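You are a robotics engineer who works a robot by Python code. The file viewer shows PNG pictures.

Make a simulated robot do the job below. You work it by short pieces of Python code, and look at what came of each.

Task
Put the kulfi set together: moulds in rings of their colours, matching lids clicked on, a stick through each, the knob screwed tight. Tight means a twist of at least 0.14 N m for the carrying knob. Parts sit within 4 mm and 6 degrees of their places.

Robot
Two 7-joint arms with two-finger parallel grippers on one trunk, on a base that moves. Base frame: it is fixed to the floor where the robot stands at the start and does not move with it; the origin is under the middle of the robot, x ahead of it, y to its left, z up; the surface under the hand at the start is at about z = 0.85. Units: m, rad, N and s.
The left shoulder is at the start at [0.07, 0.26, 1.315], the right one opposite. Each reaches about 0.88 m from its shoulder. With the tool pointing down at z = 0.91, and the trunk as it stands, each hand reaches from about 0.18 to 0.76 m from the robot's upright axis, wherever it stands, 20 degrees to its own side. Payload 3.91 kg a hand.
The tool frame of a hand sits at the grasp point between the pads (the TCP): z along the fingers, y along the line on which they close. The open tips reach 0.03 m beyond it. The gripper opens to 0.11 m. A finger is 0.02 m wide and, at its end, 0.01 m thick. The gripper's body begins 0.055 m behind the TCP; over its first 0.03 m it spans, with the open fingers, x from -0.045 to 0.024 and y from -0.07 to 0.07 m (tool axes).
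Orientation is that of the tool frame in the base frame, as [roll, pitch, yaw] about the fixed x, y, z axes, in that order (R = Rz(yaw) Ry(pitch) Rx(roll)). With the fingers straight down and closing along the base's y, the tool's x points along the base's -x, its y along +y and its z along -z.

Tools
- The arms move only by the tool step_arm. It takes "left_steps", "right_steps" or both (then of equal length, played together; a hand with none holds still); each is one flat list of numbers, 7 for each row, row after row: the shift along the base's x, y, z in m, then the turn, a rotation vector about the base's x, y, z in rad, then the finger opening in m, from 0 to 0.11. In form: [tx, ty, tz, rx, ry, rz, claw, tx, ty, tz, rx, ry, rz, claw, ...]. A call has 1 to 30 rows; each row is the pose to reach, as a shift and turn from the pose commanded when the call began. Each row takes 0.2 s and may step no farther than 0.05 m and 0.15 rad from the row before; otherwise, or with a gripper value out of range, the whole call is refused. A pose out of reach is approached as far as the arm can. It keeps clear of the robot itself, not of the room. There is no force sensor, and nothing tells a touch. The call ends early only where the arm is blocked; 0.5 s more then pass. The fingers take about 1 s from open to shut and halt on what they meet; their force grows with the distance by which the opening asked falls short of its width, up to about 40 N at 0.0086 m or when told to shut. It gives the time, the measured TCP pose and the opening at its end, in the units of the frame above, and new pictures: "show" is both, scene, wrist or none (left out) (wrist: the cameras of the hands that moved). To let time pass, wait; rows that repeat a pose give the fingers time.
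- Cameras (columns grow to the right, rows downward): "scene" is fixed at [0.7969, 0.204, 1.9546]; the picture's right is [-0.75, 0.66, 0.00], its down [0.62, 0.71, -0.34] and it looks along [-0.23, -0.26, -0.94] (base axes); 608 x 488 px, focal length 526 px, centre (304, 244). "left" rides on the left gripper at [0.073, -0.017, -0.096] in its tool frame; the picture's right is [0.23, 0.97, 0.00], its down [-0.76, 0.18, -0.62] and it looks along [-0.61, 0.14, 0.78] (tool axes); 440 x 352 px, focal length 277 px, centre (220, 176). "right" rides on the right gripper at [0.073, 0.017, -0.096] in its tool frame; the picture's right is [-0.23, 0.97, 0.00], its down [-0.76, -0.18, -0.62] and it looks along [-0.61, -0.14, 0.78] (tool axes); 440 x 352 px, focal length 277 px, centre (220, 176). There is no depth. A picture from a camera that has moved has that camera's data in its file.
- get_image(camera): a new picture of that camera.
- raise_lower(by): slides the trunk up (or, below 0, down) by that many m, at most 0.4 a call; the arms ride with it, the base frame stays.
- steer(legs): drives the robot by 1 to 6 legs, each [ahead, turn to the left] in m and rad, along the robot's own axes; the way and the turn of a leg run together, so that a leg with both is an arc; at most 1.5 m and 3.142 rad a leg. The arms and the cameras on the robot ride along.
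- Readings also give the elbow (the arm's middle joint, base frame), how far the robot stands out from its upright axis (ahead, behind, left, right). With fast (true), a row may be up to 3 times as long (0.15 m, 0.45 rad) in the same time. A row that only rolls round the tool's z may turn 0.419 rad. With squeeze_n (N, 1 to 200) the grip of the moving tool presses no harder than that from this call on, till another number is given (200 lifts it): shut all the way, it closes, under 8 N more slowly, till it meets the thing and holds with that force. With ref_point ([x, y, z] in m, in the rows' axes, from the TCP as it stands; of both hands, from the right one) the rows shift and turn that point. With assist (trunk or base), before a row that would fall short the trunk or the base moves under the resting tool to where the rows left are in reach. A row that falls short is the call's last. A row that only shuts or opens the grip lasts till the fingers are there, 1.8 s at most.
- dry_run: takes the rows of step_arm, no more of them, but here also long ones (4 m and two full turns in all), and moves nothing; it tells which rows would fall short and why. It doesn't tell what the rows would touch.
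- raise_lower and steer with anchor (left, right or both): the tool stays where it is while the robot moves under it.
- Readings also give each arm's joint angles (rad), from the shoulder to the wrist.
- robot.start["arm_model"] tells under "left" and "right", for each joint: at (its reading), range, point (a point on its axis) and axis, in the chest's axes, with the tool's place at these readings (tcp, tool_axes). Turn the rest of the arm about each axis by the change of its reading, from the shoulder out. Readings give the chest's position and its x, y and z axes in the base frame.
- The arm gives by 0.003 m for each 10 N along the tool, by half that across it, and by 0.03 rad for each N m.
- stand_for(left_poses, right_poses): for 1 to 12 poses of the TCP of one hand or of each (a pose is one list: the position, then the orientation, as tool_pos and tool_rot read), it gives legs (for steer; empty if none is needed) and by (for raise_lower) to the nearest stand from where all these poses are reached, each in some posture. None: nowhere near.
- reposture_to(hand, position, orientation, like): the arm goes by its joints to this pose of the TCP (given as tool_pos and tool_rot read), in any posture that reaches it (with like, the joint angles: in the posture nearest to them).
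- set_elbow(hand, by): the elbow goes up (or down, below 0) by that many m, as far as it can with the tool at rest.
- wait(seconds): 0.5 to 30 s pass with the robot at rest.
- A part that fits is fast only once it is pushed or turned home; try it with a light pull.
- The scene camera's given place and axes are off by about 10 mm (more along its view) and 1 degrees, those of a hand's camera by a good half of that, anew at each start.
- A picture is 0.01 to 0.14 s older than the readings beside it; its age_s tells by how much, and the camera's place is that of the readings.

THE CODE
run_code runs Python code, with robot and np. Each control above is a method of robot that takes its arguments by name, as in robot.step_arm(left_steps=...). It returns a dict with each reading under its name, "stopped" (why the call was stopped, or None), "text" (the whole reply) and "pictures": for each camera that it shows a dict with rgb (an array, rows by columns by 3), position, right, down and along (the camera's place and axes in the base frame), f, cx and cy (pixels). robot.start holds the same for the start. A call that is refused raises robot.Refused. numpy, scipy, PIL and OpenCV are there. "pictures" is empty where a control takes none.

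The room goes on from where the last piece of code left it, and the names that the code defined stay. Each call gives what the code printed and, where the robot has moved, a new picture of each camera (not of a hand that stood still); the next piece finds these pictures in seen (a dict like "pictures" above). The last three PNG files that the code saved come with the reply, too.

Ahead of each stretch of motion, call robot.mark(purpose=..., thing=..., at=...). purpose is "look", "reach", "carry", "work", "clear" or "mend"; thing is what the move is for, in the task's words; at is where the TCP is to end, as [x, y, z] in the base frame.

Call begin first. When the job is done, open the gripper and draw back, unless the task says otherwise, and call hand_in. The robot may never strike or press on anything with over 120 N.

Request:
begin()

```text
The code runs in /workdir/runs/start0.
time: 0.0
left_tool_pos: [0.5932, 0.1519, 1.2057]
left_tool_rot: [-3.141, -0.002, -3.142]
left_opening: 0.1101
left_joint angles: [2.033, 0.218, -1.916, 1.319, -1.459, 0.496, 2.62]
left_elbow: [0.4132, 0.3128, 1.4724]
right_tool_pos: [0.5564, -0.3222, 1.1654]
right_tool_rot: [3.141, -0.002, -3.14]
right_opening: 0.11
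right_joint angles: [2.018, 0.642, -1.95, 1.599, -1.459, 0.351, 2.48]
right_elbow: [0.365, -0.4633, 1.4464]
trunk travel left (down, up): [-0.825, 0.115]
robot x, y, heading: [0.0005, -0.0015, -0.005]
stands out: [0.645, 0.284, 0.392, 0.544]
chest position: [0.0006, 0.0002, 1.3155]
chest axes: [[1.0, 0.0, -0.0002], [0.0, 1.0, 0.0001], [0.0002, -0.0001, 1.0]]
at 0 s; pictures: scene, right, left
```

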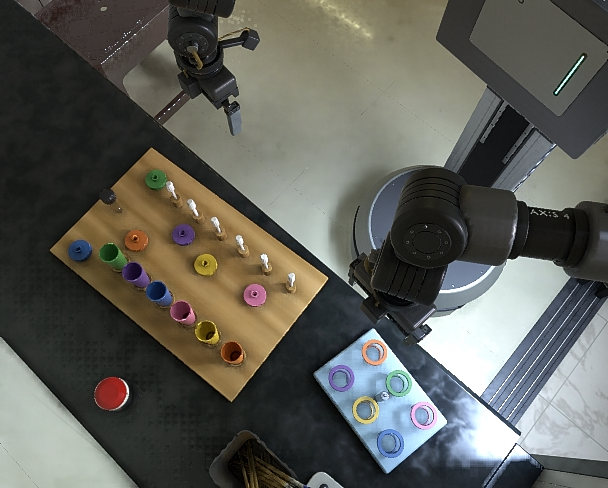

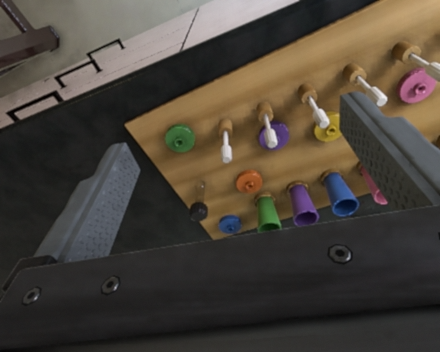

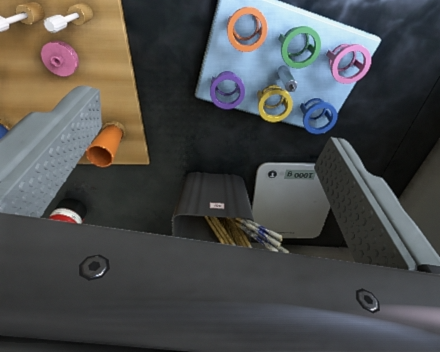

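```python
import numpy as np, cv2, json, pickle
from PIL import Image
S=robot.start
print(S.keys())
print(S['text'])
for k,p in S['pictures'].items():
    print(k,{a:(b if a!='rgb' else b.shape) for a,b in p.items()})
print(json.dumps(S['arm_model'],default=lambda x:np.array(x).tolist()))
def crop(p,box,s,name):
    im=Image.fromarray(p['rgb'].astype(np.uint8)).crop(box)
    im=im.resize((im.width*s,im.height*s),Image.BICUBIC); im.save(name)
P0=S['pictures']
crop(P0['scene'],(40,135,340,410),4,'a.png')
crop(P0['scene'],(300,315,460,480),6,'b.png')
crop(P0['left'],(0,0,440,260),3,'c.png')
```

```text
dict_keys(['stopped', 'text', 'time', 'left_tool_pos', 'left_tool_rot', 'left_opening', 'left_joint angles', 'left_elbow', 'right_tool_pos', 'right_tool_rot', 'right_opening', 'right_joint angles', 'right_elbow', 'trunk travel left (down, up)', 'robot x, y, heading', 'stands out', 'chest position', 'chest axes', 'pictures', 'arm_model'])
time: 0.0
left_tool_pos: [0.5932, 0.1519, 1.2057]
left_tool_rot: [-3.141, -0.002, -3.142]
left_opening: 0.1101
left_joint angles: [2.033, 0.218, -1.916, 1.319, -1.459, 0.496, 2.62]
left_elbow: [0.4132, 0.3128, 1.4724]
right_tool_pos: [0.5564, -0.3222, 1.1654]
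right_tool_rot: [3.141, -0.002, -3.14]
right_opening: 0.11
right_joint angles: [2.018, 0.642, -1.95, 1.599, -1.459, 0.351, 2.48]
right_elbow: [0.365, -0.4633, 1.4464]
trunk travel left (down, up): [-0.825, 0.115]
robot x, y, heading: [0.0005, -0.0015, -0.005]
stands out: [0.645, 0.284, 0.392, 0.544]
chest position: [0.0006, 0.0002, 1.3155]
chest axes: [[1.0, 0.0, -0.0002], [0.0, 1.0, 0.0001], [0.0002, -0.0001, 1.0]]
scene {'position': array([0.7969, 0.204 , 1.9546]), 'right': array([-0.7532,  0.6578,  0.    ]), 'down': array([ 0.6176,  0.7073, -0.3439]), 'along': array([-0.2262, -0.2591, -0.939 ]), 'f': 525.7, 'cx': 304.0, 'cy': 244.0, 'age_s': 0.057, 'rgb': (488, 608, 3)}
right {'position': array([ 0.4853, -0.3042,  1.2622]), 'right': array([ 0.2255,  0.9742, -0.0011]), 'down': array([ 0.7623, -0.1757,  0.6229]), 'along': array([ 0.6066, -0.1414, -0.7824]), 'f': 277.2, 'cx': 220.0, 'cy': 176.0, 'age_s': 0.037, 'rgb': (352, 440, 3)}
left {'position': array([0.5214, 0.135 , 1.3015]), 'right': array([-2.285e-01,  9.736e-01,  9.000e-04]), 'down': array([0.7615, 0.1781, 0.6233]), 'along': array([ 0.6065,  0.1431, -0.782 ]), 'f': 277.2, 'cx': 220.0, 'cy': 176.0, 'age_s': 0.031, 'rgb': (352, 440, 3)}
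{"left": {"at": [2.03278, 0.21817, -1.91707, 1.31947, -1.45997, 0.49515, 2.62044], "range": [[-1.15192, 2.96706], [-0.40143, 2.56563], [-2.56563, 2.56563], [0.03491, 2.51327], [-1.46608, 1.46608], [-2.00713, 2.00713], [-3.00197, 3.00197]], "point": [[0.0697, 0.1879, 0.0001], [0.0697, 0.2603, 0.0001], [0.1689, 0.2849, 0.0495], [0.4107, 0.3137, 0.1582], [0.5598, 0.1334, 0.1502], [0.5917, 0.1517, 0.0819], [0.5917, 0.1518, 0.0269]], "axis": [[0.0, -1.0, 0.0001], [-0.4459, 0.0001, 0.8951], [-0.8739, -0.2165, -0.4353], [0.3536, 0.3312, -0.8748], [-0.7635, -0.4381, -0.4745], [-0.498, 0.8672, 0.0006], [0.0009, -0.0002, 1.0]], "slides": [false, false, false, false, false, false, false], "tcp": [0.5915, 0.1518, -0.1081], "tool_axes": [[-1.0, -0.0002, 0.0009], [-0.0002, 1.0, 0.0002], [-0.0009, 0.0002, -1.0]]}, "right": {"at": [2.0169, 0.64141, -1.95023, 1.59872, -1.45997, 0.35116, 2.47994], "range": [[-1.15192, 2.96706], [-0.40143, 2.56563], [-2.56563, 2.56563], [0.03491, 2.51327], [-1.46608, 1.46608], [-2.00713, 2.00713], [-3.00197, 3.00197]], "point": [[0.0697, -0.1877, 0.0001], [0.0697, -0.26, 0.0001], [0.1518, -0.3279, 0.0394], [0.3637, -0.4633, 0.1281], [0.5354, -0.3047, 0.1146], [0.5564, -0.3211, 0.0418], [0.5563, -0.321, -0.0132]], "axis": [[0.0, -1.0, 0.0001], [0.4316, -0.0001, -0.9021], [0.7228, -0.5983, 0.3459], [-0.201, 0.2968, 0.9335], [0.741, -0.5773, 0.3431], [0.6146, 0.7888, 0.0], [-0.0007, 0.0005, -1.0]], "slides": [false, false, false, false, false, false, false], "tcp": [0.5563, -0.321, -0.1482], "tool_axes": [[-1.0, 0.0001, 0.0007], [0.0001, 1.0, 0.0005], [-0.0007, 0.0005, -1.0]]}}
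at 0 s; pictures: a.png, b.png, c.png
```

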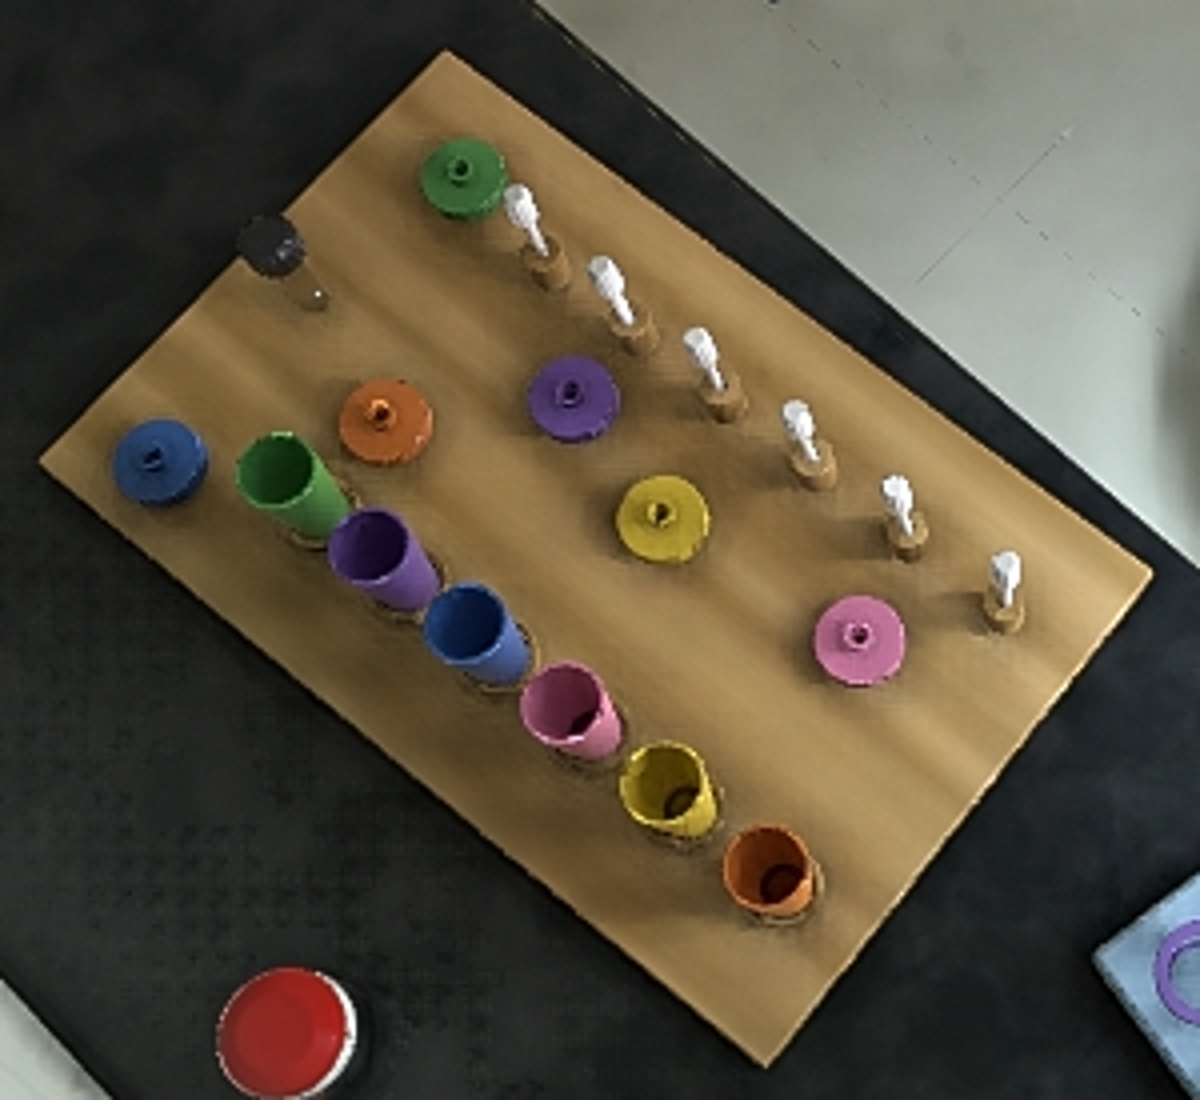

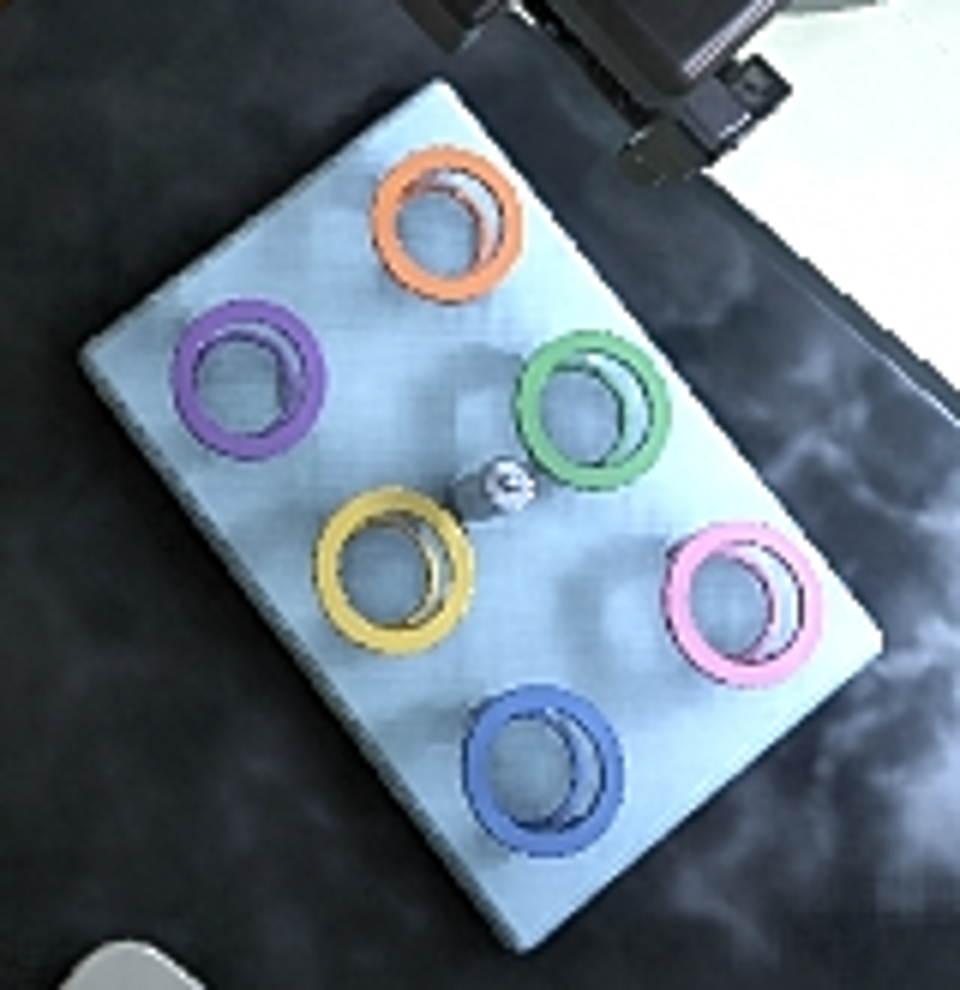

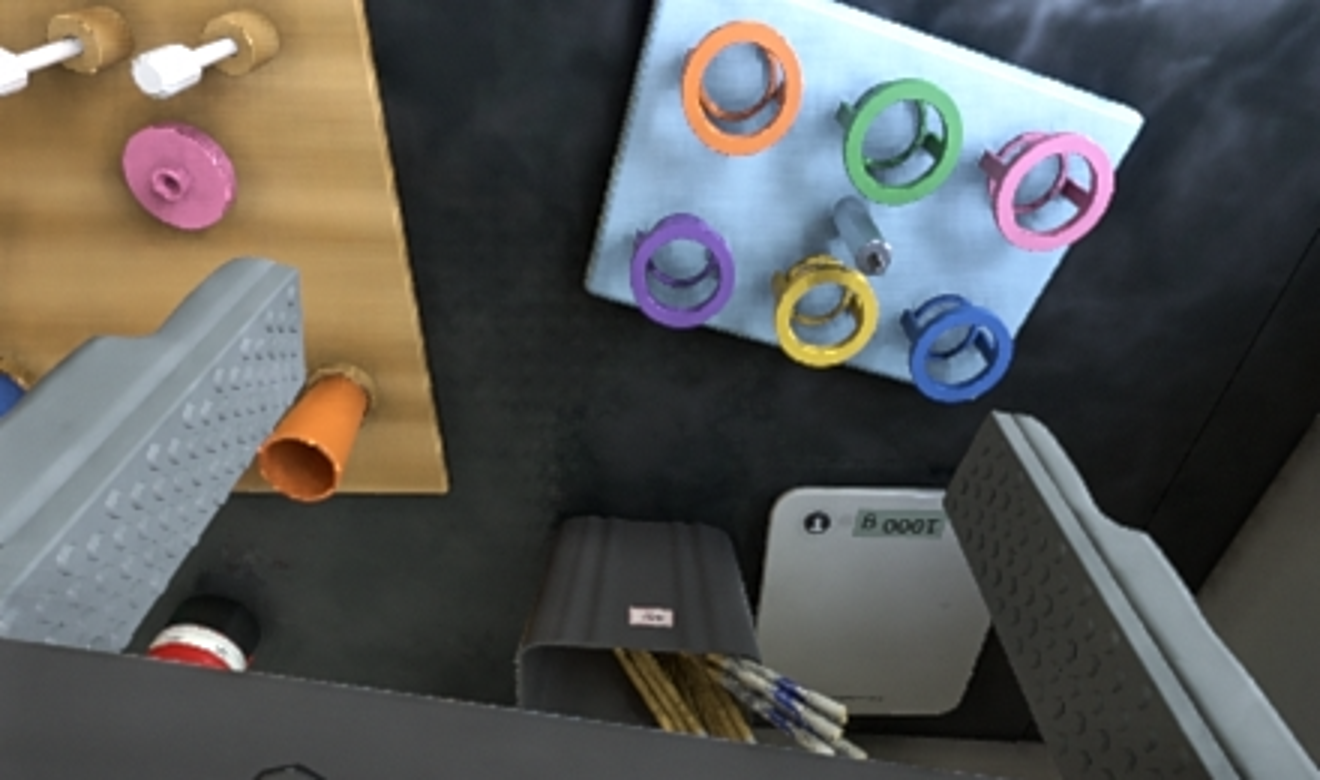

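```python
r=robot.get_image(camera='scene')
print(r.keys()); print(r['text'])
def snap(cam,n=4):
    ps=[robot.get_image(camera=cam)['pictures'][cam] for _ in range(n)]
    p=dict(ps[-1]); p['rgb']=np.mean([q['rgb'].astype(np.float32) for q in ps],0)
    for k in ('position','right','down','along'):
        p[k]=np.mean([np.array(q[k]) for q in ps],0)
    print(cam,'noise',np.std(ps[0]['rgb'].astype(float)-ps[-1]['rgb'].astype(float)))
    return p
A0={c:snap(c,4) for c in ('scene','left','right')}
def crop(p,box,s,name,gam=1.0):
    a=np.clip(p['rgb'],0,255).astype(np.float32)
    a=255*(a/255)**gam
    im=Image.fromarray(a.astype(np.uint8)).crop(box)
    im=im.resize((int(im.width*s),int(im.height*s)),Image.BICUBIC); im.save(name)
crop(A0['right'],(110,20,440,250),4,'a.png',0.8)
crop(A0['left'],(185,0,395,145),6,'b.png')
crop(A0['scene'],(80,160,220,280),8,'c.png',0.7)
```

```text
dict_keys(['stopped', 'text', 'taken', 'pictures'])
taken
scene noise 1.115283845847451
left noise 1.1247599404070365
right noise 2.283086250024921
at 0 s; pictures: a.png, b.png, c.png
```

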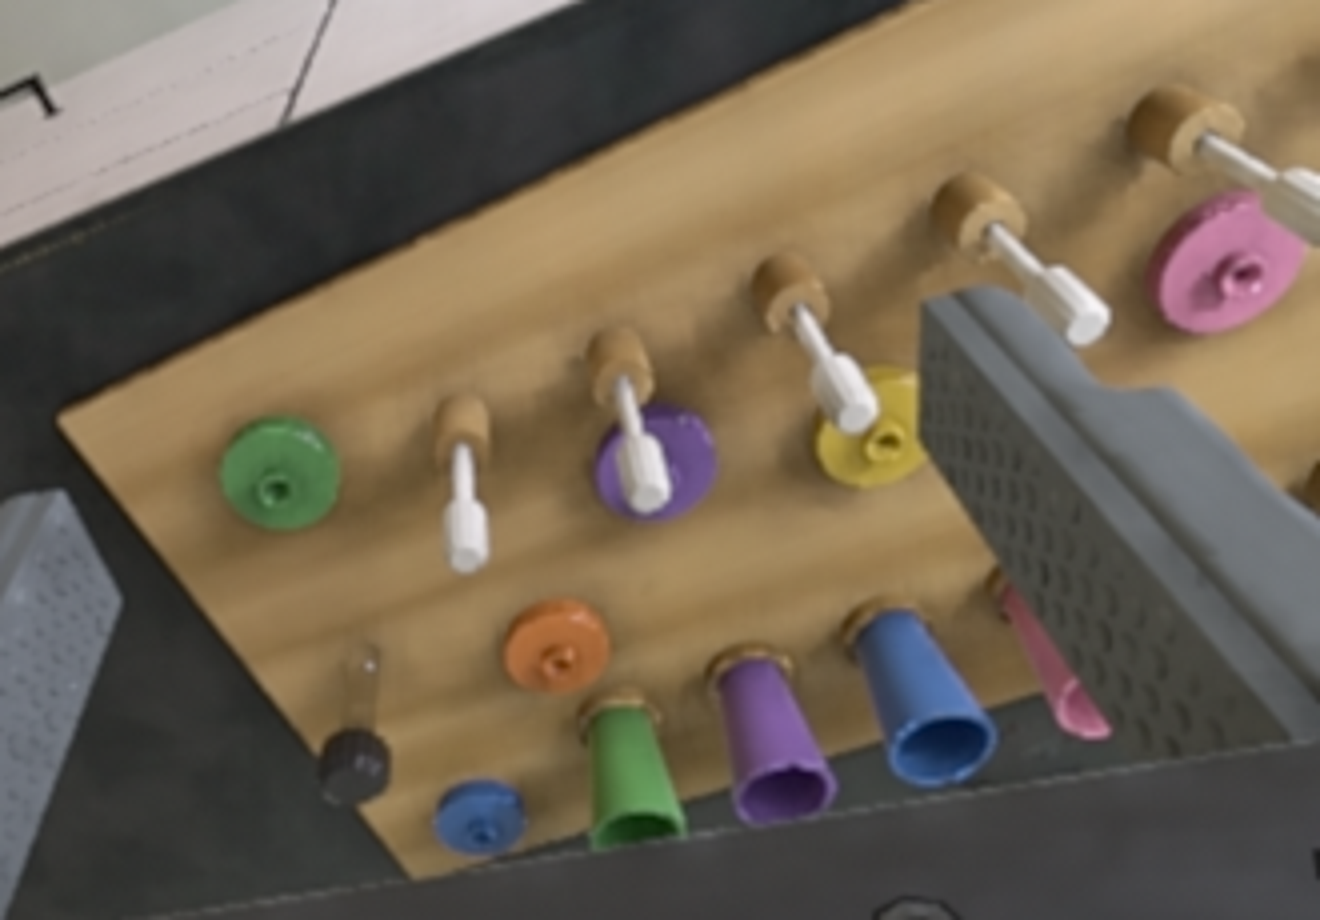

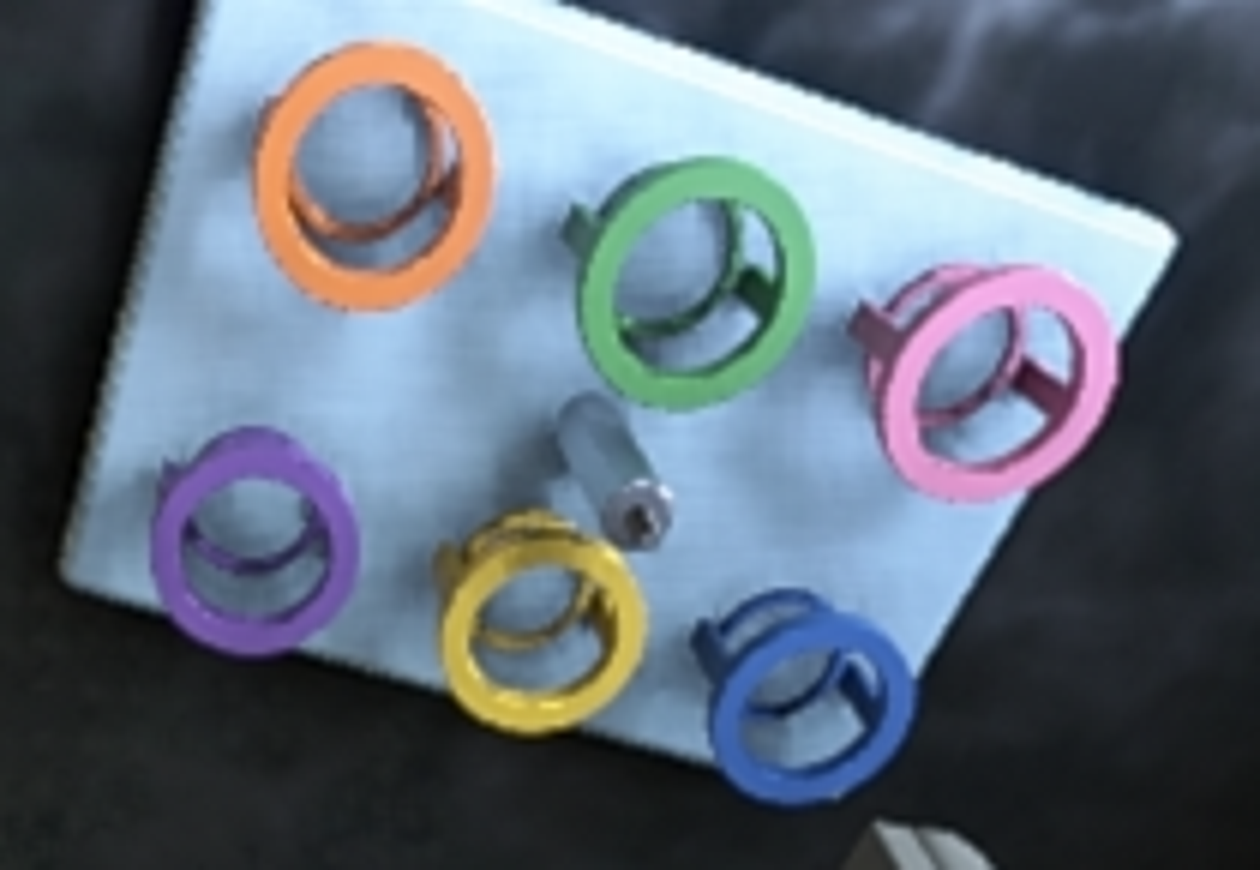

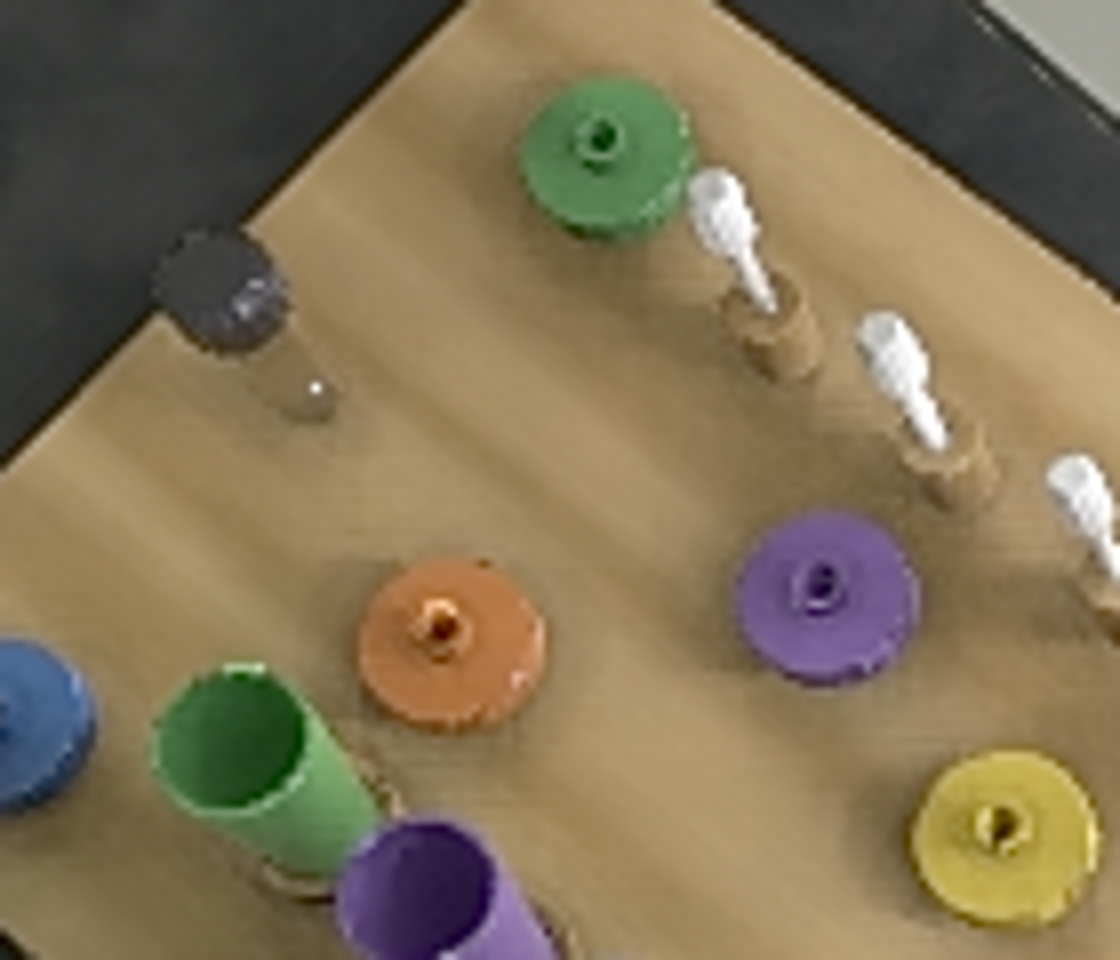

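```python
from scipy.spatial.transform import Rotation as Rot
from scipy.optimize import least_squares
np.set_printoptions(precision=4,suppress=True,linewidth=160)
def camR(p):
    M=np.stack([p['right'],p['down'],p['along']],1); U,_,Vt=np.linalg.svd(M); return U@Vt
def z2(o,s,d): return {k:(o[0]+v[0]/s,o[1]+v[1]/s) for k,v in d.items()}
obs={'scene':{},'left':{},'right':{}}
obs['scene'].update(z2((40,135),4,dict(b1=(447,50),b2=(1153,573),b3=(766,1067),b4=(38,461),Lg=(459,169),Lb=(153,457),Lo=(380,413),Lv=(570,392),Ly=(660,513),Lp=(858,635),
 Mg=(276,469),Mv=(369,547),Mb=(466,625),Mp=(564,704),My=(663,785),Mo=(767,869),S1=(517,196),S2=(601,268),S3=(697,340),S4=(796,412),S5=(896,487),S6=(1006,562),K=(268,241))))
obs['scene'].update(z2((300,315),6,dict(Ro=(447,224),Rv=(249,380),Rg=(593,410),Ry=(393,571),Rp=(743,605),Rb=(543,770),post=(510,482),c1=(440,80),c2=(80,357),c3=(522,953),c4=(885,640))))
obs['left'].update(z2((185,0),6,dict(Ro=(374,177),Rg=(696,283),Rp=(997,383),Rv=(255,546),Ry=(543,632),Rb=(812,707),post=(638,515),c2=(60,575),c4=(1178,240))))
obs['left'].update(z2((0,0),3,dict(Lp=(168,185),Mo=(297,468),S6=(150,75),b3=(448,492))))
obs['right'].update(z2((110,20),4,dict(Lg=(274,491),Lo=(560,662),Lb=(483,834),Ly=(885,443),Lp=(1243,275),S1=(467,553),S2=(650,492),S3=(856,412),S4=(1088,324),Mv=(785,793),Mb=(942,748),K=(354,776),b1=(57,415),b4=(413,880))))
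names=sorted(obs['scene'])
grp=sorted(set(n[0] if n not in('post',) else 'post' for n in names))
def g(n): return 'post' if n=='post' else n[0]
def proj0(p,X,d=np.zeros(6)):
    R=camR(p)@Rot.from_rotvec(d[3:]).as_matrix(); q=(np.atleast_2d(X)-p['position']-d[:3])@R
    return np.stack([p['cx']+p['f']*q[:,0]/q[:,2],p['cy']+p['f']*q[:,1]/q[:,2]],1)
def back0(p,uv,z):
    d=camR(p)@np.array([(uv[0]-p['cx'])/p['f'],(uv[1]-p['cy'])/p['f'],1]); return p['position']+d*(z-p['position'][2])/d[2]
x0=np.concatenate([np.zeros(18),np.full(len(grp),0.9)]+[back0(A0['scene'],obs['scene'][n],0.9)[:2] for n in names])
def unpack(x):
    d={c:x[6*i:6*i+6] for i,c in enumerate(obs)}; z=dict(zip(grp,x[18:18+len(grp)])); xy=x[18+len(grp):].reshape(-1,2)
    return d,{n:np.r_[xy[i],z[g(n)]] for i,n in enumerate(names)}
def res(x):
    d,X=unpack(x); r=[]
    for c in obs:
        for n,uv in obs[c].items(): r+=list((proj0(A0[c],X[n],d[c])[0]-uv)/0.4)
        k=1 if c=='scene' else 0.55
        r+=list(d[c][:3]/(0.007*k))+list(d[c][3:]/(0.011*k))
    return np.array(r)
s=least_squares(res,x0); d,X0=unpack(s.x); print(np.std(s.fun),d)
for n in names: print(n,X0[n])
```

```text
0.4819180432416114 {'scene': array([-0.0012, -0.0037,  0.0018, -0.0082,  0.0039, -0.0209]), 'left': array([ 0.0014,  0.0009, -0.0039, -0.0003, -0.0033, -0.0037]), 'right': array([-0.001 ,  0.0003,  0.0033, -0.0038, -0.0021,  0.0041])}
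K [ 0.8029 -0.4159  0.9476]
Lb [ 0.9195 -0.3842  0.8884]
Lg [ 0.6972 -0.422   0.8884]
Lo [ 0.8127 -0.3268  0.8884]
Lp [ 0.6918 -0.0657  0.8884]
Lv [ 0.7273 -0.2721  0.8884]
Ly [ 0.7311 -0.1859  0.8884]
Mb [ 0.8424 -0.1796  0.9464]
Mg [ 0.8691 -0.3075  0.9464]
Mo [0.8007 0.0095 0.9464]
Mp [ 0.8282 -0.116   0.9464]
Mv [ 0.8559 -0.2428  0.9464]
My [ 0.8149 -0.0533  0.9464]
Rb [0.6769 0.3273 0.9115]
Rg [0.5902 0.2582 0.9115]
Ro [0.5863 0.1844 0.9115]
Rp [0.5944 0.3323 0.9115]
Rv [0.6689 0.1798 0.9115]
Ry [0.6733 0.2538 0.9115]
S1 [ 0.6899 -0.3434  0.9678]
S2 [ 0.6803 -0.2824  0.9678]
S3 [ 0.6665 -0.2193  0.9678]
S4 [ 0.6528 -0.1557  0.9678]
S5 [ 0.6383 -0.0931  0.9678]
S6 [ 0.6212 -0.0281  0.9678]
b1 [ 0.6559 -0.5022  0.8671]
b2 [0.5467 0.0037 0.8671]
b3 [0.8606 0.0733 0.8671]
b4 [ 0.9716 -0.4345  0.8671]
c1 [0.5476 0.1462 0.8758]
c2 [0.7023 0.1363 0.8758]
c3 [0.7151 0.3664 0.8758]
c4 [0.5615 0.3745 0.8758]
post [0.6313 0.2554 0.9423]
at 0 s; pictures: none, as the robot has not moved
```

```python
def backd(p,uv,z,d):
    R=camR(p)@Rot.from_rotvec(d[3:]).as_matrix(); v=R@np.array([(uv[0]-p['cx'])/p['f'],(uv[1]-p['cy'])/p['f'],1]); o=p['position']+d[:3]
    return o+v*(z-o[2])/v[2]
for uv in [(173,135),(340,272),(430,352),(520,433)]: print('edge',backd(A0['scene'],uv,0.853,d['scene']))
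for uv in [(110,88),(255,20)]: print('edge r',backd(A0['right'],uv,0.853,d['right']))
for uv in [(355,230),(375,185),(420,165),(460,305),(500,275)]: print('base',[backd(A0['scene'],uv,z,d['scene']) for z in (0.1,0.3)])
for uv in [(112,393)]: print('red',backd(A0['scene'],uv,0.93,d['scene']))
for uv in [(210,470),(245,432),(300,480),(320,472)]: print('box',backd(A0['scene'],uv,0.98,d['scene']))
crop(A0['scene'],(0,0,608,488),2,'a.png',0.7)
crop(A0['right'],(0,0,440,352),3,'b.png',0.7)
def pose(p,yaw): return [p[0],p[1],p[2],np.pi,0,np.pi+np.radians(yaw)]
rp=[pose(X0['Lb']+[0,0,0.01],0),pose(X0['Mg']+[0,0,0.02],55),pose(X0['Mo']+[0,0,0.02],55),pose(X0['Rb']+[0,0,0.06],45),pose(X0['Rb']+[0,0,0.2],45),pose(X0['Rp']+[0,0,0.2],45),pose(X0['Ro']+[0,0,0.06],45),pose(X0['K']+[0,0,0.06],0),pose(X0['S6'],45),pose(X0['Lg']+[0,0,0.01],0)]
print(robot.stand_for(right_poses=rp)['text'])
```

```text
edge [ 0.5955 -0.5074  0.853 ]
edge [0.5144 0.0069 0.853 ]
edge [0.4854 0.2574 0.853 ]
edge [0.4604 0.4858 0.853 ]
edge r [ 0.601  -0.5035  0.853 ]
edge r [ 0.5612 -0.2749  0.853 ]
base [array([ 0.1691, -0.213 ,  0.1   ]), array([ 0.2366, -0.1685,  0.3   ])]
base [array([-0.0173, -0.3033,  0.1   ]), array([ 0.0703, -0.2491,  0.3   ])]
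base [array([-0.2145, -0.2534,  0.1   ]), array([-0.1057, -0.2046,  0.3   ])]
base [array([0.0718, 0.2464, 0.1   ]), array([0.1498, 0.2414, 0.3   ])]
base [array([-0.1229,  0.2623,  0.1   ]), array([-0.024 ,  0.2556,  0.3   ])]
red [ 1.0189 -0.0767  0.93  ]
box [0.9501 0.151  0.98  ]
box [0.8669 0.1412 0.98  ]
box [0.8427 0.2619 0.98  ]
box [0.8085 0.2744 0.98  ]
legs: [[0.0, -0.464], [0.1677, 0.0], [0.0, 1.511]]
by: 0.1
at 0 s; pictures: scene, a.png, b.png
```

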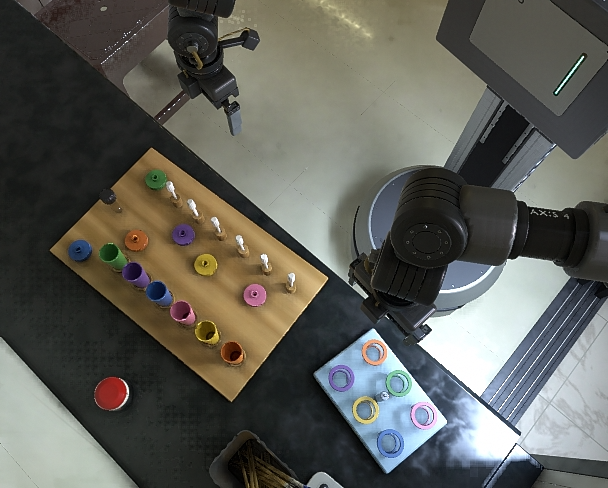

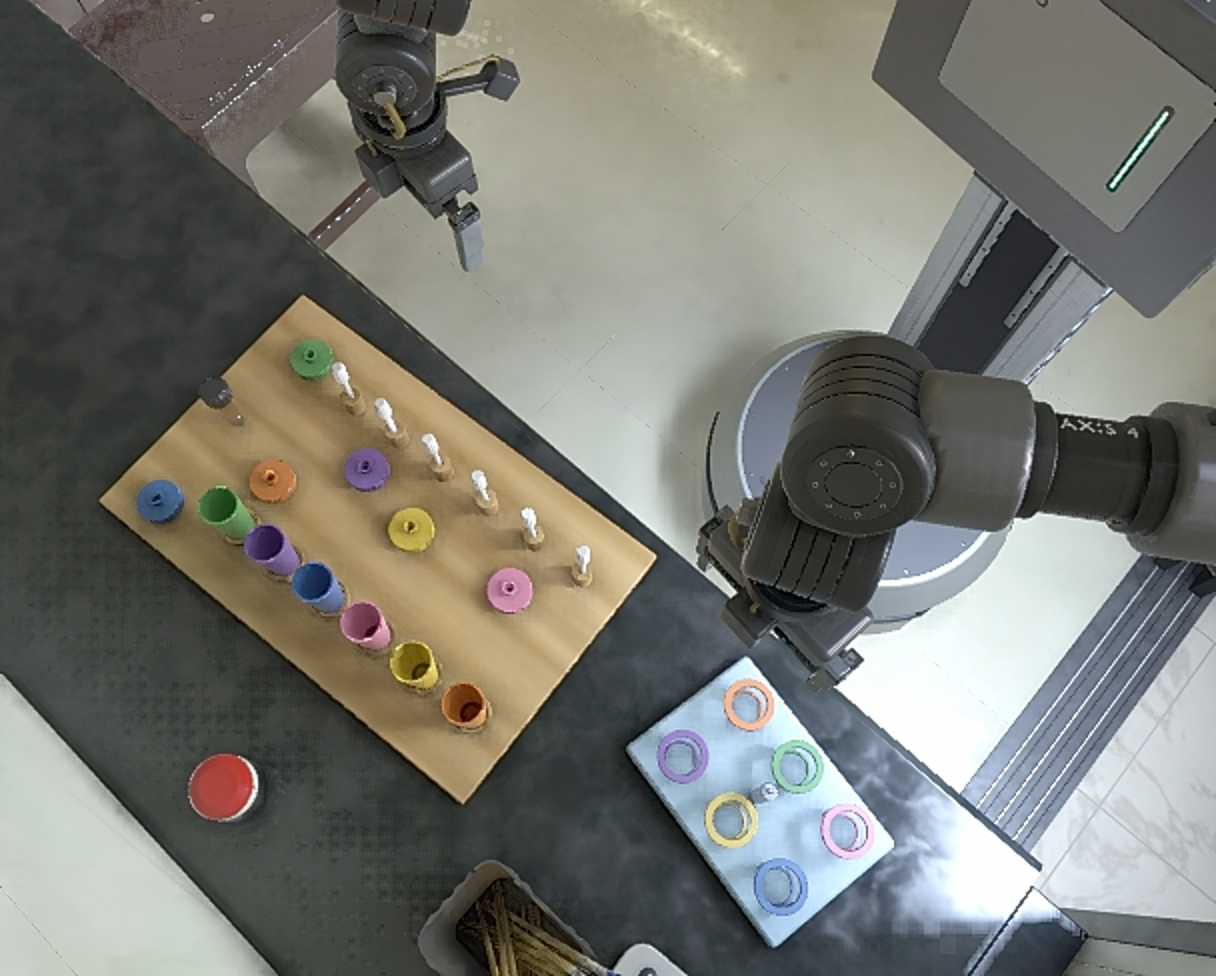

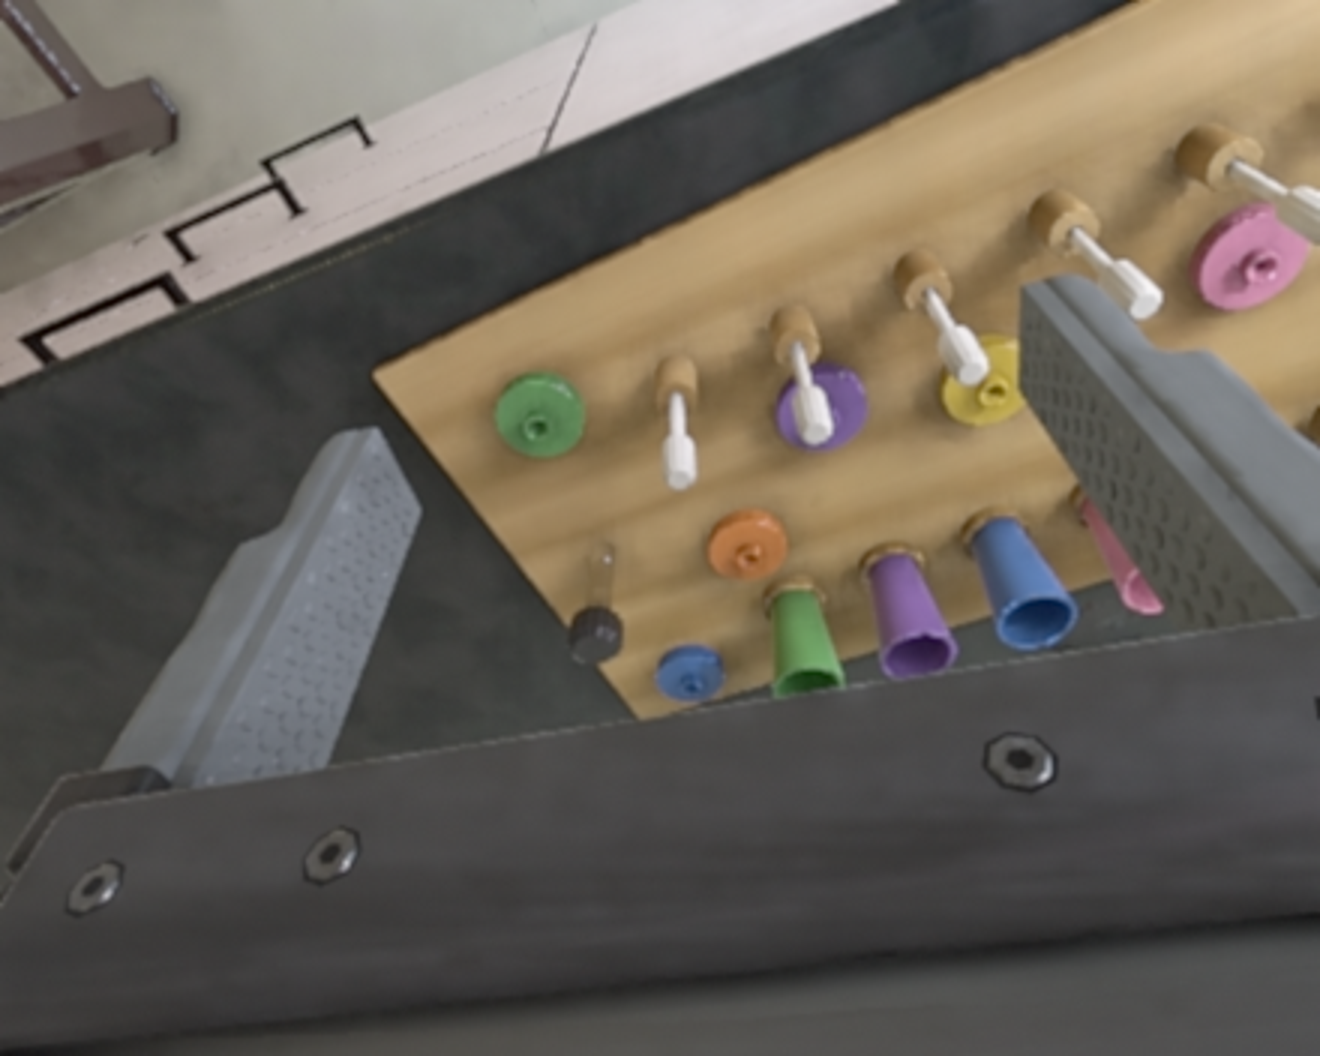

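```python
AM=S['arm_model']
def rv(v): return Rot.from_rotvec(v).as_matrix()
def fk(h,q,full=False):
    m=AM[h]; R=np.eye(3); t=np.zeros(3); pts=[]; axs=[]
    for i in range(7):
        a=np.array(m['axis'][i]); a=a/np.linalg.norm(a); p=np.array(m['point'][i])
        pts.append(R@p+t); axs.append(R@a)
        Ri=rv(a*(q[i]-m['at'][i])); t=R@(p-Ri@p)+t; R=R@Ri
    P=R@np.array(m['tcp'])+t; Rt=R@np.array(m['tool_axes']).T
    return (P,Rt,np.array(pts),np.array(axs)) if full else (P,Rt)
def Rz(deg): return rv([0,0,np.radians(deg)])
RD=np.diag([-1.,1,-1])
def ik(h,P,R,q0,it=60):
    lo,hi=np.array(AM[h]['range']).T; lo=lo+0.02; hi=hi-0.02; q=np.clip(np.array(q0,float),lo,hi)
    for _ in range(it):
        p,Rt,pts,axs=fk(h,q,True)
        e=np.r_[P-p,0.3*Rot.from_matrix(R@Rt.T).as_rotvec()]
        if np.linalg.norm(e)<2e-4: break
        J=np.r_[np.cross(axs,p-pts).T,0.3*axs.T]
        free=np.ones(7,bool)
        for k in range(3):
            Jf=J*free; dq=Jf.T@np.linalg.solve(Jf@Jf.T+1e-4*np.eye(6),e)
            bad=((q<=lo+1e-9)&(dq<0))|((q>=hi-1e-9)&(dq>0))
            if not bad.any(): break
            free&=~bad
        n=np.abs(dq).max(); q=np.clip(q+dq*min(1,0.3/n),lo,hi)
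    return q,np.linalg.norm(e)
def tochest(b,P,R):
    Rb=Rz(b[2]); return Rb.T@(np.array(P)-[b[0],b[1],b[3]]),Rb.T@R
tests={'Lb':(X0['Lb']+[0,0,0.012],20),'Lb^':(X0['Lb']+[0,0,0.13],20),'Mg':(X0['Mg']+[0,0,0.01],55),'Mg^':(X0['Mg']+[0,0,0.14],55),'Mo^':(X0['Mo']+[0,0,0.14],55),'Rb':(X0['Rb']+[0,0,0.05],45),'Rb^':(X0['Rb']+[0,0,0.2],45),'Rp^':(X0['Rp']+[0,0,0.2],45),'Ro':(X0['Ro']+[0,0,0.05],45),'K':(X0['K']+[0,0,0.06],30),'S6^':(X0['S6']+[0,0,0.14],45),'S1^':(X0['S1']+[0,0,0.14],45),'Lg':(X0['Lg']+[0,0,0.012],20),'Lp':(X0['Lp']+[0,0,0.012],20)}
for b in [(0.2,0,0,1.315),(0.2,-0.03,20,1.315),(0.2,-0.05,30,1.315),(0.21,-0.08,30,1.315),(0.21,-0.08,45,1.315),(0.2,-0.03,35,1.315),(0.2,-0.03,35,1.365),(0.18,0,35,1.315),(0.2,-0.08,45,1.365)]:
    out=[]
    for n,(P,y) in tests.items():
        q,e=ik('right',*tochest(b,P,Rz(y)@RD),AM['right']['at'])
        out.append(f"{n}:{'OK' if e<1e-3 else 'x%.0f'%(e*1e3)}/{q[3]:.2f}/{q[4]:.2f}")
    print(b,' '.join(out))
```

```text
(0.2, 0, 0, 1.315) Lb:x39/0.51/-0.71 Lb^:x24/0.61/-0.91 Mg:OK/0.84/-1.03 Mg^:OK/0.95/-1.22 Mo^:OK/0.98/-1.24 Rb:x210/1.02/-1.23 Rb^:x203/1.28/-1.15 Rp^:x200/1.34/-1.45 Ro:x32/1.30/-1.45 K:OK/1.24/-1.15 S6^:OK/1.97/-1.30 S1^:OK/1.93/-1.35 Lg:OK/1.60/-1.00 Lp:OK/1.54/-1.13
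(0.2, -0.03, 20, 1.315) Lb:OK/0.89/-0.97 Lb^:OK/1.05/-1.21 Mg:OK/1.40/-1.06 Mg^:OK/1.48/-1.32 Mo^:OK/1.50/-1.27 Rb:x90/0.81/-1.27 Rb^:x55/0.82/-1.45 Rp^:x55/1.07/-1.45 Ro:OK/1.50/-1.24 K:OK/1.64/-1.26 S6^:x7/2.26/-1.45 S1^:OK/2.28/-1.44 Lg:OK/1.90/-0.99 Lp:OK/1.88/-1.13
(0.2, -0.05, 30, 1.315) Lb:OK/1.13/-0.94 Lb^:OK/1.26/-1.27 Mg:OK/1.57/-1.10 Mg^:OK/1.64/-1.44 Mo^:OK/1.68/-1.30 Rb:x61/0.86/-0.94 Rb^:x24/0.84/-1.16 Rp^:x15/0.92/-1.45 Ro:OK/1.59/-1.44 K:OK/1.76/-1.41 S6^:x30/2.36/-0.59 S1^:x52/2.41/-1.45 Lg:OK/1.99/-1.00 Lp:x3/1.98/-1.45
(0.21, -0.08, 30, 1.315) Lb:OK/1.23/-0.96 Lb^:OK/1.36/-1.27 Mg:OK/1.63/-1.10 Mg^:OK/1.71/-1.42 Mo^:OK/1.64/-1.29 Rb:x88/0.91/-0.90 Rb^:x48/0.88/-1.11 Rp^:x38/0.92/-1.45 Ro:OK/1.46/-1.44 K:OK/1.86/-1.39 S6^:x39/2.24/-1.45 S1^:x25/2.49/-1.45 Lg:OK/2.07/-0.99 Lp:x12/1.92/-1.45
(0.21, -0.08, 45, 1.315) Lb:OK/1.38/-0.95 Lb^:OK/1.46/-1.45 Mg:OK/1.76/-1.24 Mg^:x66/1.70/-1.45 Mo^:OK/1.95/-1.36 Rb:OK/0.87/-1.19 Rb^:OK/0.98/-1.36 Rp^:OK/1.16/-1.35 Ro:x27/1.70/-1.45 K:OK/1.92/-1.41 S6^:x62/2.49/-0.80 S1^:x145/2.49/-1.45 Lg:OK/2.08/-1.24 Lp:x28/2.12/-1.45
(0.2, -0.03, 35, 1.315) Lb:OK/1.17/-0.92 Lb^:OK/1.26/-1.34 Mg:OK/1.60/-1.14 Mg^:OK/1.69/-1.44 Mo^:OK/1.84/-1.33 Rb:OK/0.82/-1.18 Rb^:OK/0.94/-1.34 Rp^:OK/1.17/-1.34 Ro:x11/1.74/-1.45 K:OK/1.74/-1.44 S6^:x33/2.49/-0.72 S1^:x110/2.49/-1.45 Lg:OK/1.96/-1.11 Lp:x6/2.08/-1.45
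(0.2, -0.03, 35, 1.365) Lb:OK/1.07/-0.75 Lb^:OK/1.24/-1.16 Mg:OK/1.54/-0.97 Mg^:OK/1.66/-1.41 Mo^:OK/1.81/-1.25 Rb:OK/0.68/-1.13 Rb^:OK/0.94/-1.29 Rp^:OK/1.17/-1.29 Ro:OK/1.68/-1.44 K:OK/1.69/-1.30 S6^:x31/2.49/-0.72 S1^:x84/2.34/-1.45 Lg:OK/1.87/-0.74 Lp:OK/1.99/-1.10
code5:27: RuntimeWarning: divide by zero encountered in scalar divide
  n=np.abs(dq).max(); q=np.clip(q+dq*min(1,0.3/n),lo,hi)
(0.18, 0, 35, 1.315) Lb:OK/0.98/-0.89 Lb^:OK/1.07/-1.31 Mg:OK/1.47/-1.13 Mg^:x2/1.54/-1.45 Mo^:OK/1.81/-1.33 Rb:OK/0.98/-1.18 Rb^:OK/1.09/-1.34 Rp^:OK/1.31/-1.34 Ro:x8/1.83/-1.45 K:OK/1.58/-1.44 S6^:x15/2.49/-0.79 S1^:x131/2.17/-1.45 Lg:OK/1.82/-1.14 Lp:OK/2.10/-1.09
(0.2, -0.08, 45, 1.365) Lb:OK/1.26/-0.68 Lb^:OK/1.38/-1.28 Mg:OK/1.66/-1.00 Mg^:x29/1.70/-1.45 Mo^:OK/1.89/-1.28 Rb:OK/0.70/-1.13 Rb^:OK/0.95/-1.30 Rp^:OK/1.14/-1.30 Ro:x5/1.66/-1.45 K:OK/1.83/-1.27 S6^:x51/2.49/-0.79 S1^:x113/2.49/-1.45 Lg:OK/1.95/-0.86 Lp:x2/2.02/-1.45
at 0 s; pictures: none, as the robot has not moved
```

```python
import time
def ik(h,P,R,q0,it=80,mar=0.02):
    lo,hi=np.array(AM[h]['range']).T; lo=lo+mar; hi=hi-mar; q=np.clip(np.array(q0,float),lo,hi)
    for _ in range(it):
        p,Rt,pts,axs=fk(h,q,True)
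        e=np.r_[P-p,0.3*Rot.from_matrix(R@Rt.T).as_rotvec()]
        if np.linalg.norm(e)<2e-4: break
        J=np.r_[np.cross(axs,p-pts).T,0.3*axs.T]
        free=np.ones(7,bool)
        for k in range(3):
            Jf=J*free; dq=Jf.T@np.linalg.solve(Jf@Jf.T+1e-4*np.eye(6),e)
            bad=((q<=lo+1e-9)&(dq<0))|((q>=hi-1e-9)&(dq>0))
            if not bad.any(): break
            free&=~bad
        n=np.abs(dq).max()+1e-12; q=np.clip(q+dq*min(1,0.3/n),lo,hi)
    return q,np.linalg.norm(e)
# reach map of the down-pointing right hand in chest axes by vectorised sampling + newton
def rodb(a,th):
    K=np.array([[0,-a[2],a[1]],[a[2],0,-a[0]],[-a[1],a[0],0]])
    return np.eye(3)+np.sin(th)[:,None,None]*K+(1-np.cos(th))[:,None,None]*(K@K)
def fkb(h,Q):
    m=AM[h]; N=len(Q); R=np.tile(np.eye(3),(N,1,1)); t=np.zeros((N,3)); pts=[];axs=[]
    for i in range(7):
        a=np.array(m['axis'][i]); a=a/np.linalg.norm(a); p=np.array(m['point'][i])
        pts.append(R@p+t); axs.append(R@a)
        Ri=rodb(a,Q[:,i]-m['at'][i]); t=np.einsum('nij,nj->ni',R,p-Ri@p)+t; R=R@Ri
    return R@np.array(m['tcp'])+t,R@np.array(m['tool_axes']).T,np.stack(pts,1),np.stack(axs,1)
def ikb(h,P,R,Q0,it=50,mar=0.03):
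    lo,hi=np.array(AM[h]['range']).T; lo=lo+mar; hi=hi-mar; Q=np.clip(Q0.copy(),lo,hi)
    for _ in range(it):
        p,Rt,pts,axs=fkb(h,Q)
        e=np.c_[P-p,0.3*Rot.from_matrix(R@Rt.transpose(0,2,1)).as_rotvec()]
        J=np.concatenate([np.cross(axs,p[:,None]-pts),0.3*axs],2).transpose(0,2,1)
        free=np.ones(Q.shape,bool)
        for k in range(3):
            Jf=J*free[:,None,:]; dq=np.einsum('nij,ni->nj',Jf,np.linalg.solve(Jf@Jf.transpose(0,2,1)+1e-4*np.eye(6),e[...,None])[...,0])
            free&=~(((Q<=lo+1e-9)&(dq<0))|((Q>=hi-1e-9)&(dq>0)))
        n=np.abs(dq).max(1,keepdims=True)+1e-12; Q=np.clip(Q+dq*np.minimum(1,0.25/n),lo,hi)
    return Q,np.linalg.norm(e,axis=1)
xs=np.arange(0.25,0.80,0.025); ys=np.arange(-0.75,0.35,0.025)
MAP={}
t=time.time()
for dz in (-0.50,-0.45,-0.40,-0.35,-0.30,-0.25,-0.20):
    G=np.array([[x,y,dz] for x in xs for y in ys]); R=np.tile(Rz(20)@RD,(len(G),1,1))
    best=np.full(len(G),9.)
    for q0 in (AM['right']['at'],[1.2,0.6,-1.2,1.5,-1.0,0.5,1.5],[2.3,0.9,-2.0,2.0,-1.2,0.0,2.0]):
        Q,e=ikb('right',G,R,np.tile(q0,(len(G),1)).astype(float)); best=np.minimum(best,e)
    MAP[dz]=best.reshape(len(xs),len(ys))
print(time.time()-t)
for dz in (-0.45,-0.35,-0.25):
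    print(dz,'y from',ys[-1],'to',ys[0])
    for i in range(len(xs))[::-1]: print('%.3f'%xs[i],''.join('#' if v<1e-3 else '.' for v in MAP[dz][i,::-1]))
```

```text
21.682133674621582
-0.45 y from 0.32500000000000107 to -0.75
0.775 ............................................
0.750 ............................................
0.725 ............................................
0.700 ............................................
0.675 ....................########................
0.650 ................################............
0.625 ..............#####################.........
0.600 .............########################.......
0.575 ............##########################......
0.550 ..........##############################....
0.525 ..........###############################...
0.500 .........#################################..
0.475 .........##################################.
0.450 ........####################################
0.425 ........####################################
0.400 ........####################################
0.375 ........####################################
0.350 ........###......###########################
0.325 ....................########################
0.300 ......................######################
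0.275 .......................#####################
0.250 .......................#####################
-0.35 y from 0.32500000000000107 to -0.75
0.775 ............................................
0.750 ............................................
0.725 ............................................
0.700 ....................########................
0.675 ................################............
0.650 ..............#####################.........
0.625 ............#########################.......
0.600 ............##########################......
0.575 ...........#############################....
0.550 ..........###############################...
0.525 .........#################################..
0.500 .........##################################.
0.475 ........####################################
0.450 ........####################################
0.425 ........####################################
0.400 ........##.........#########################
0.375 .....................#######################
0.350 ......................######################
0.325 .......................#####################
0.300 ...........................#################
0.275 .............................###############
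0.250 ...............................#############
-0.25 y from 0.32500000000000107 to -0.75
0.775 ............................................
0.750 ............................................
0.725 ............................................
0.700 ...................##########...............
0.675 ...............#################............
0.650 .............######################.........
0.625 ............#########################.......
0.600 ...........###########################......
0.575 ..........#############################.....
0.550 ..........###############################...
0.525 .........#################################..
0.500 ........###################################.
0.475 ........###################################.
0.450 ........####################################
0.425 ........#..........#########################
0.400 .....................#######################
0.375 ......................################..####
0.350 ..........................#########........#
0.325 .............................####...########
0.300 ...............................#...#########
0.275 ..................................##########
0.250 .................................###########
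at 0 s; pictures: none, as the robot has not moved
```

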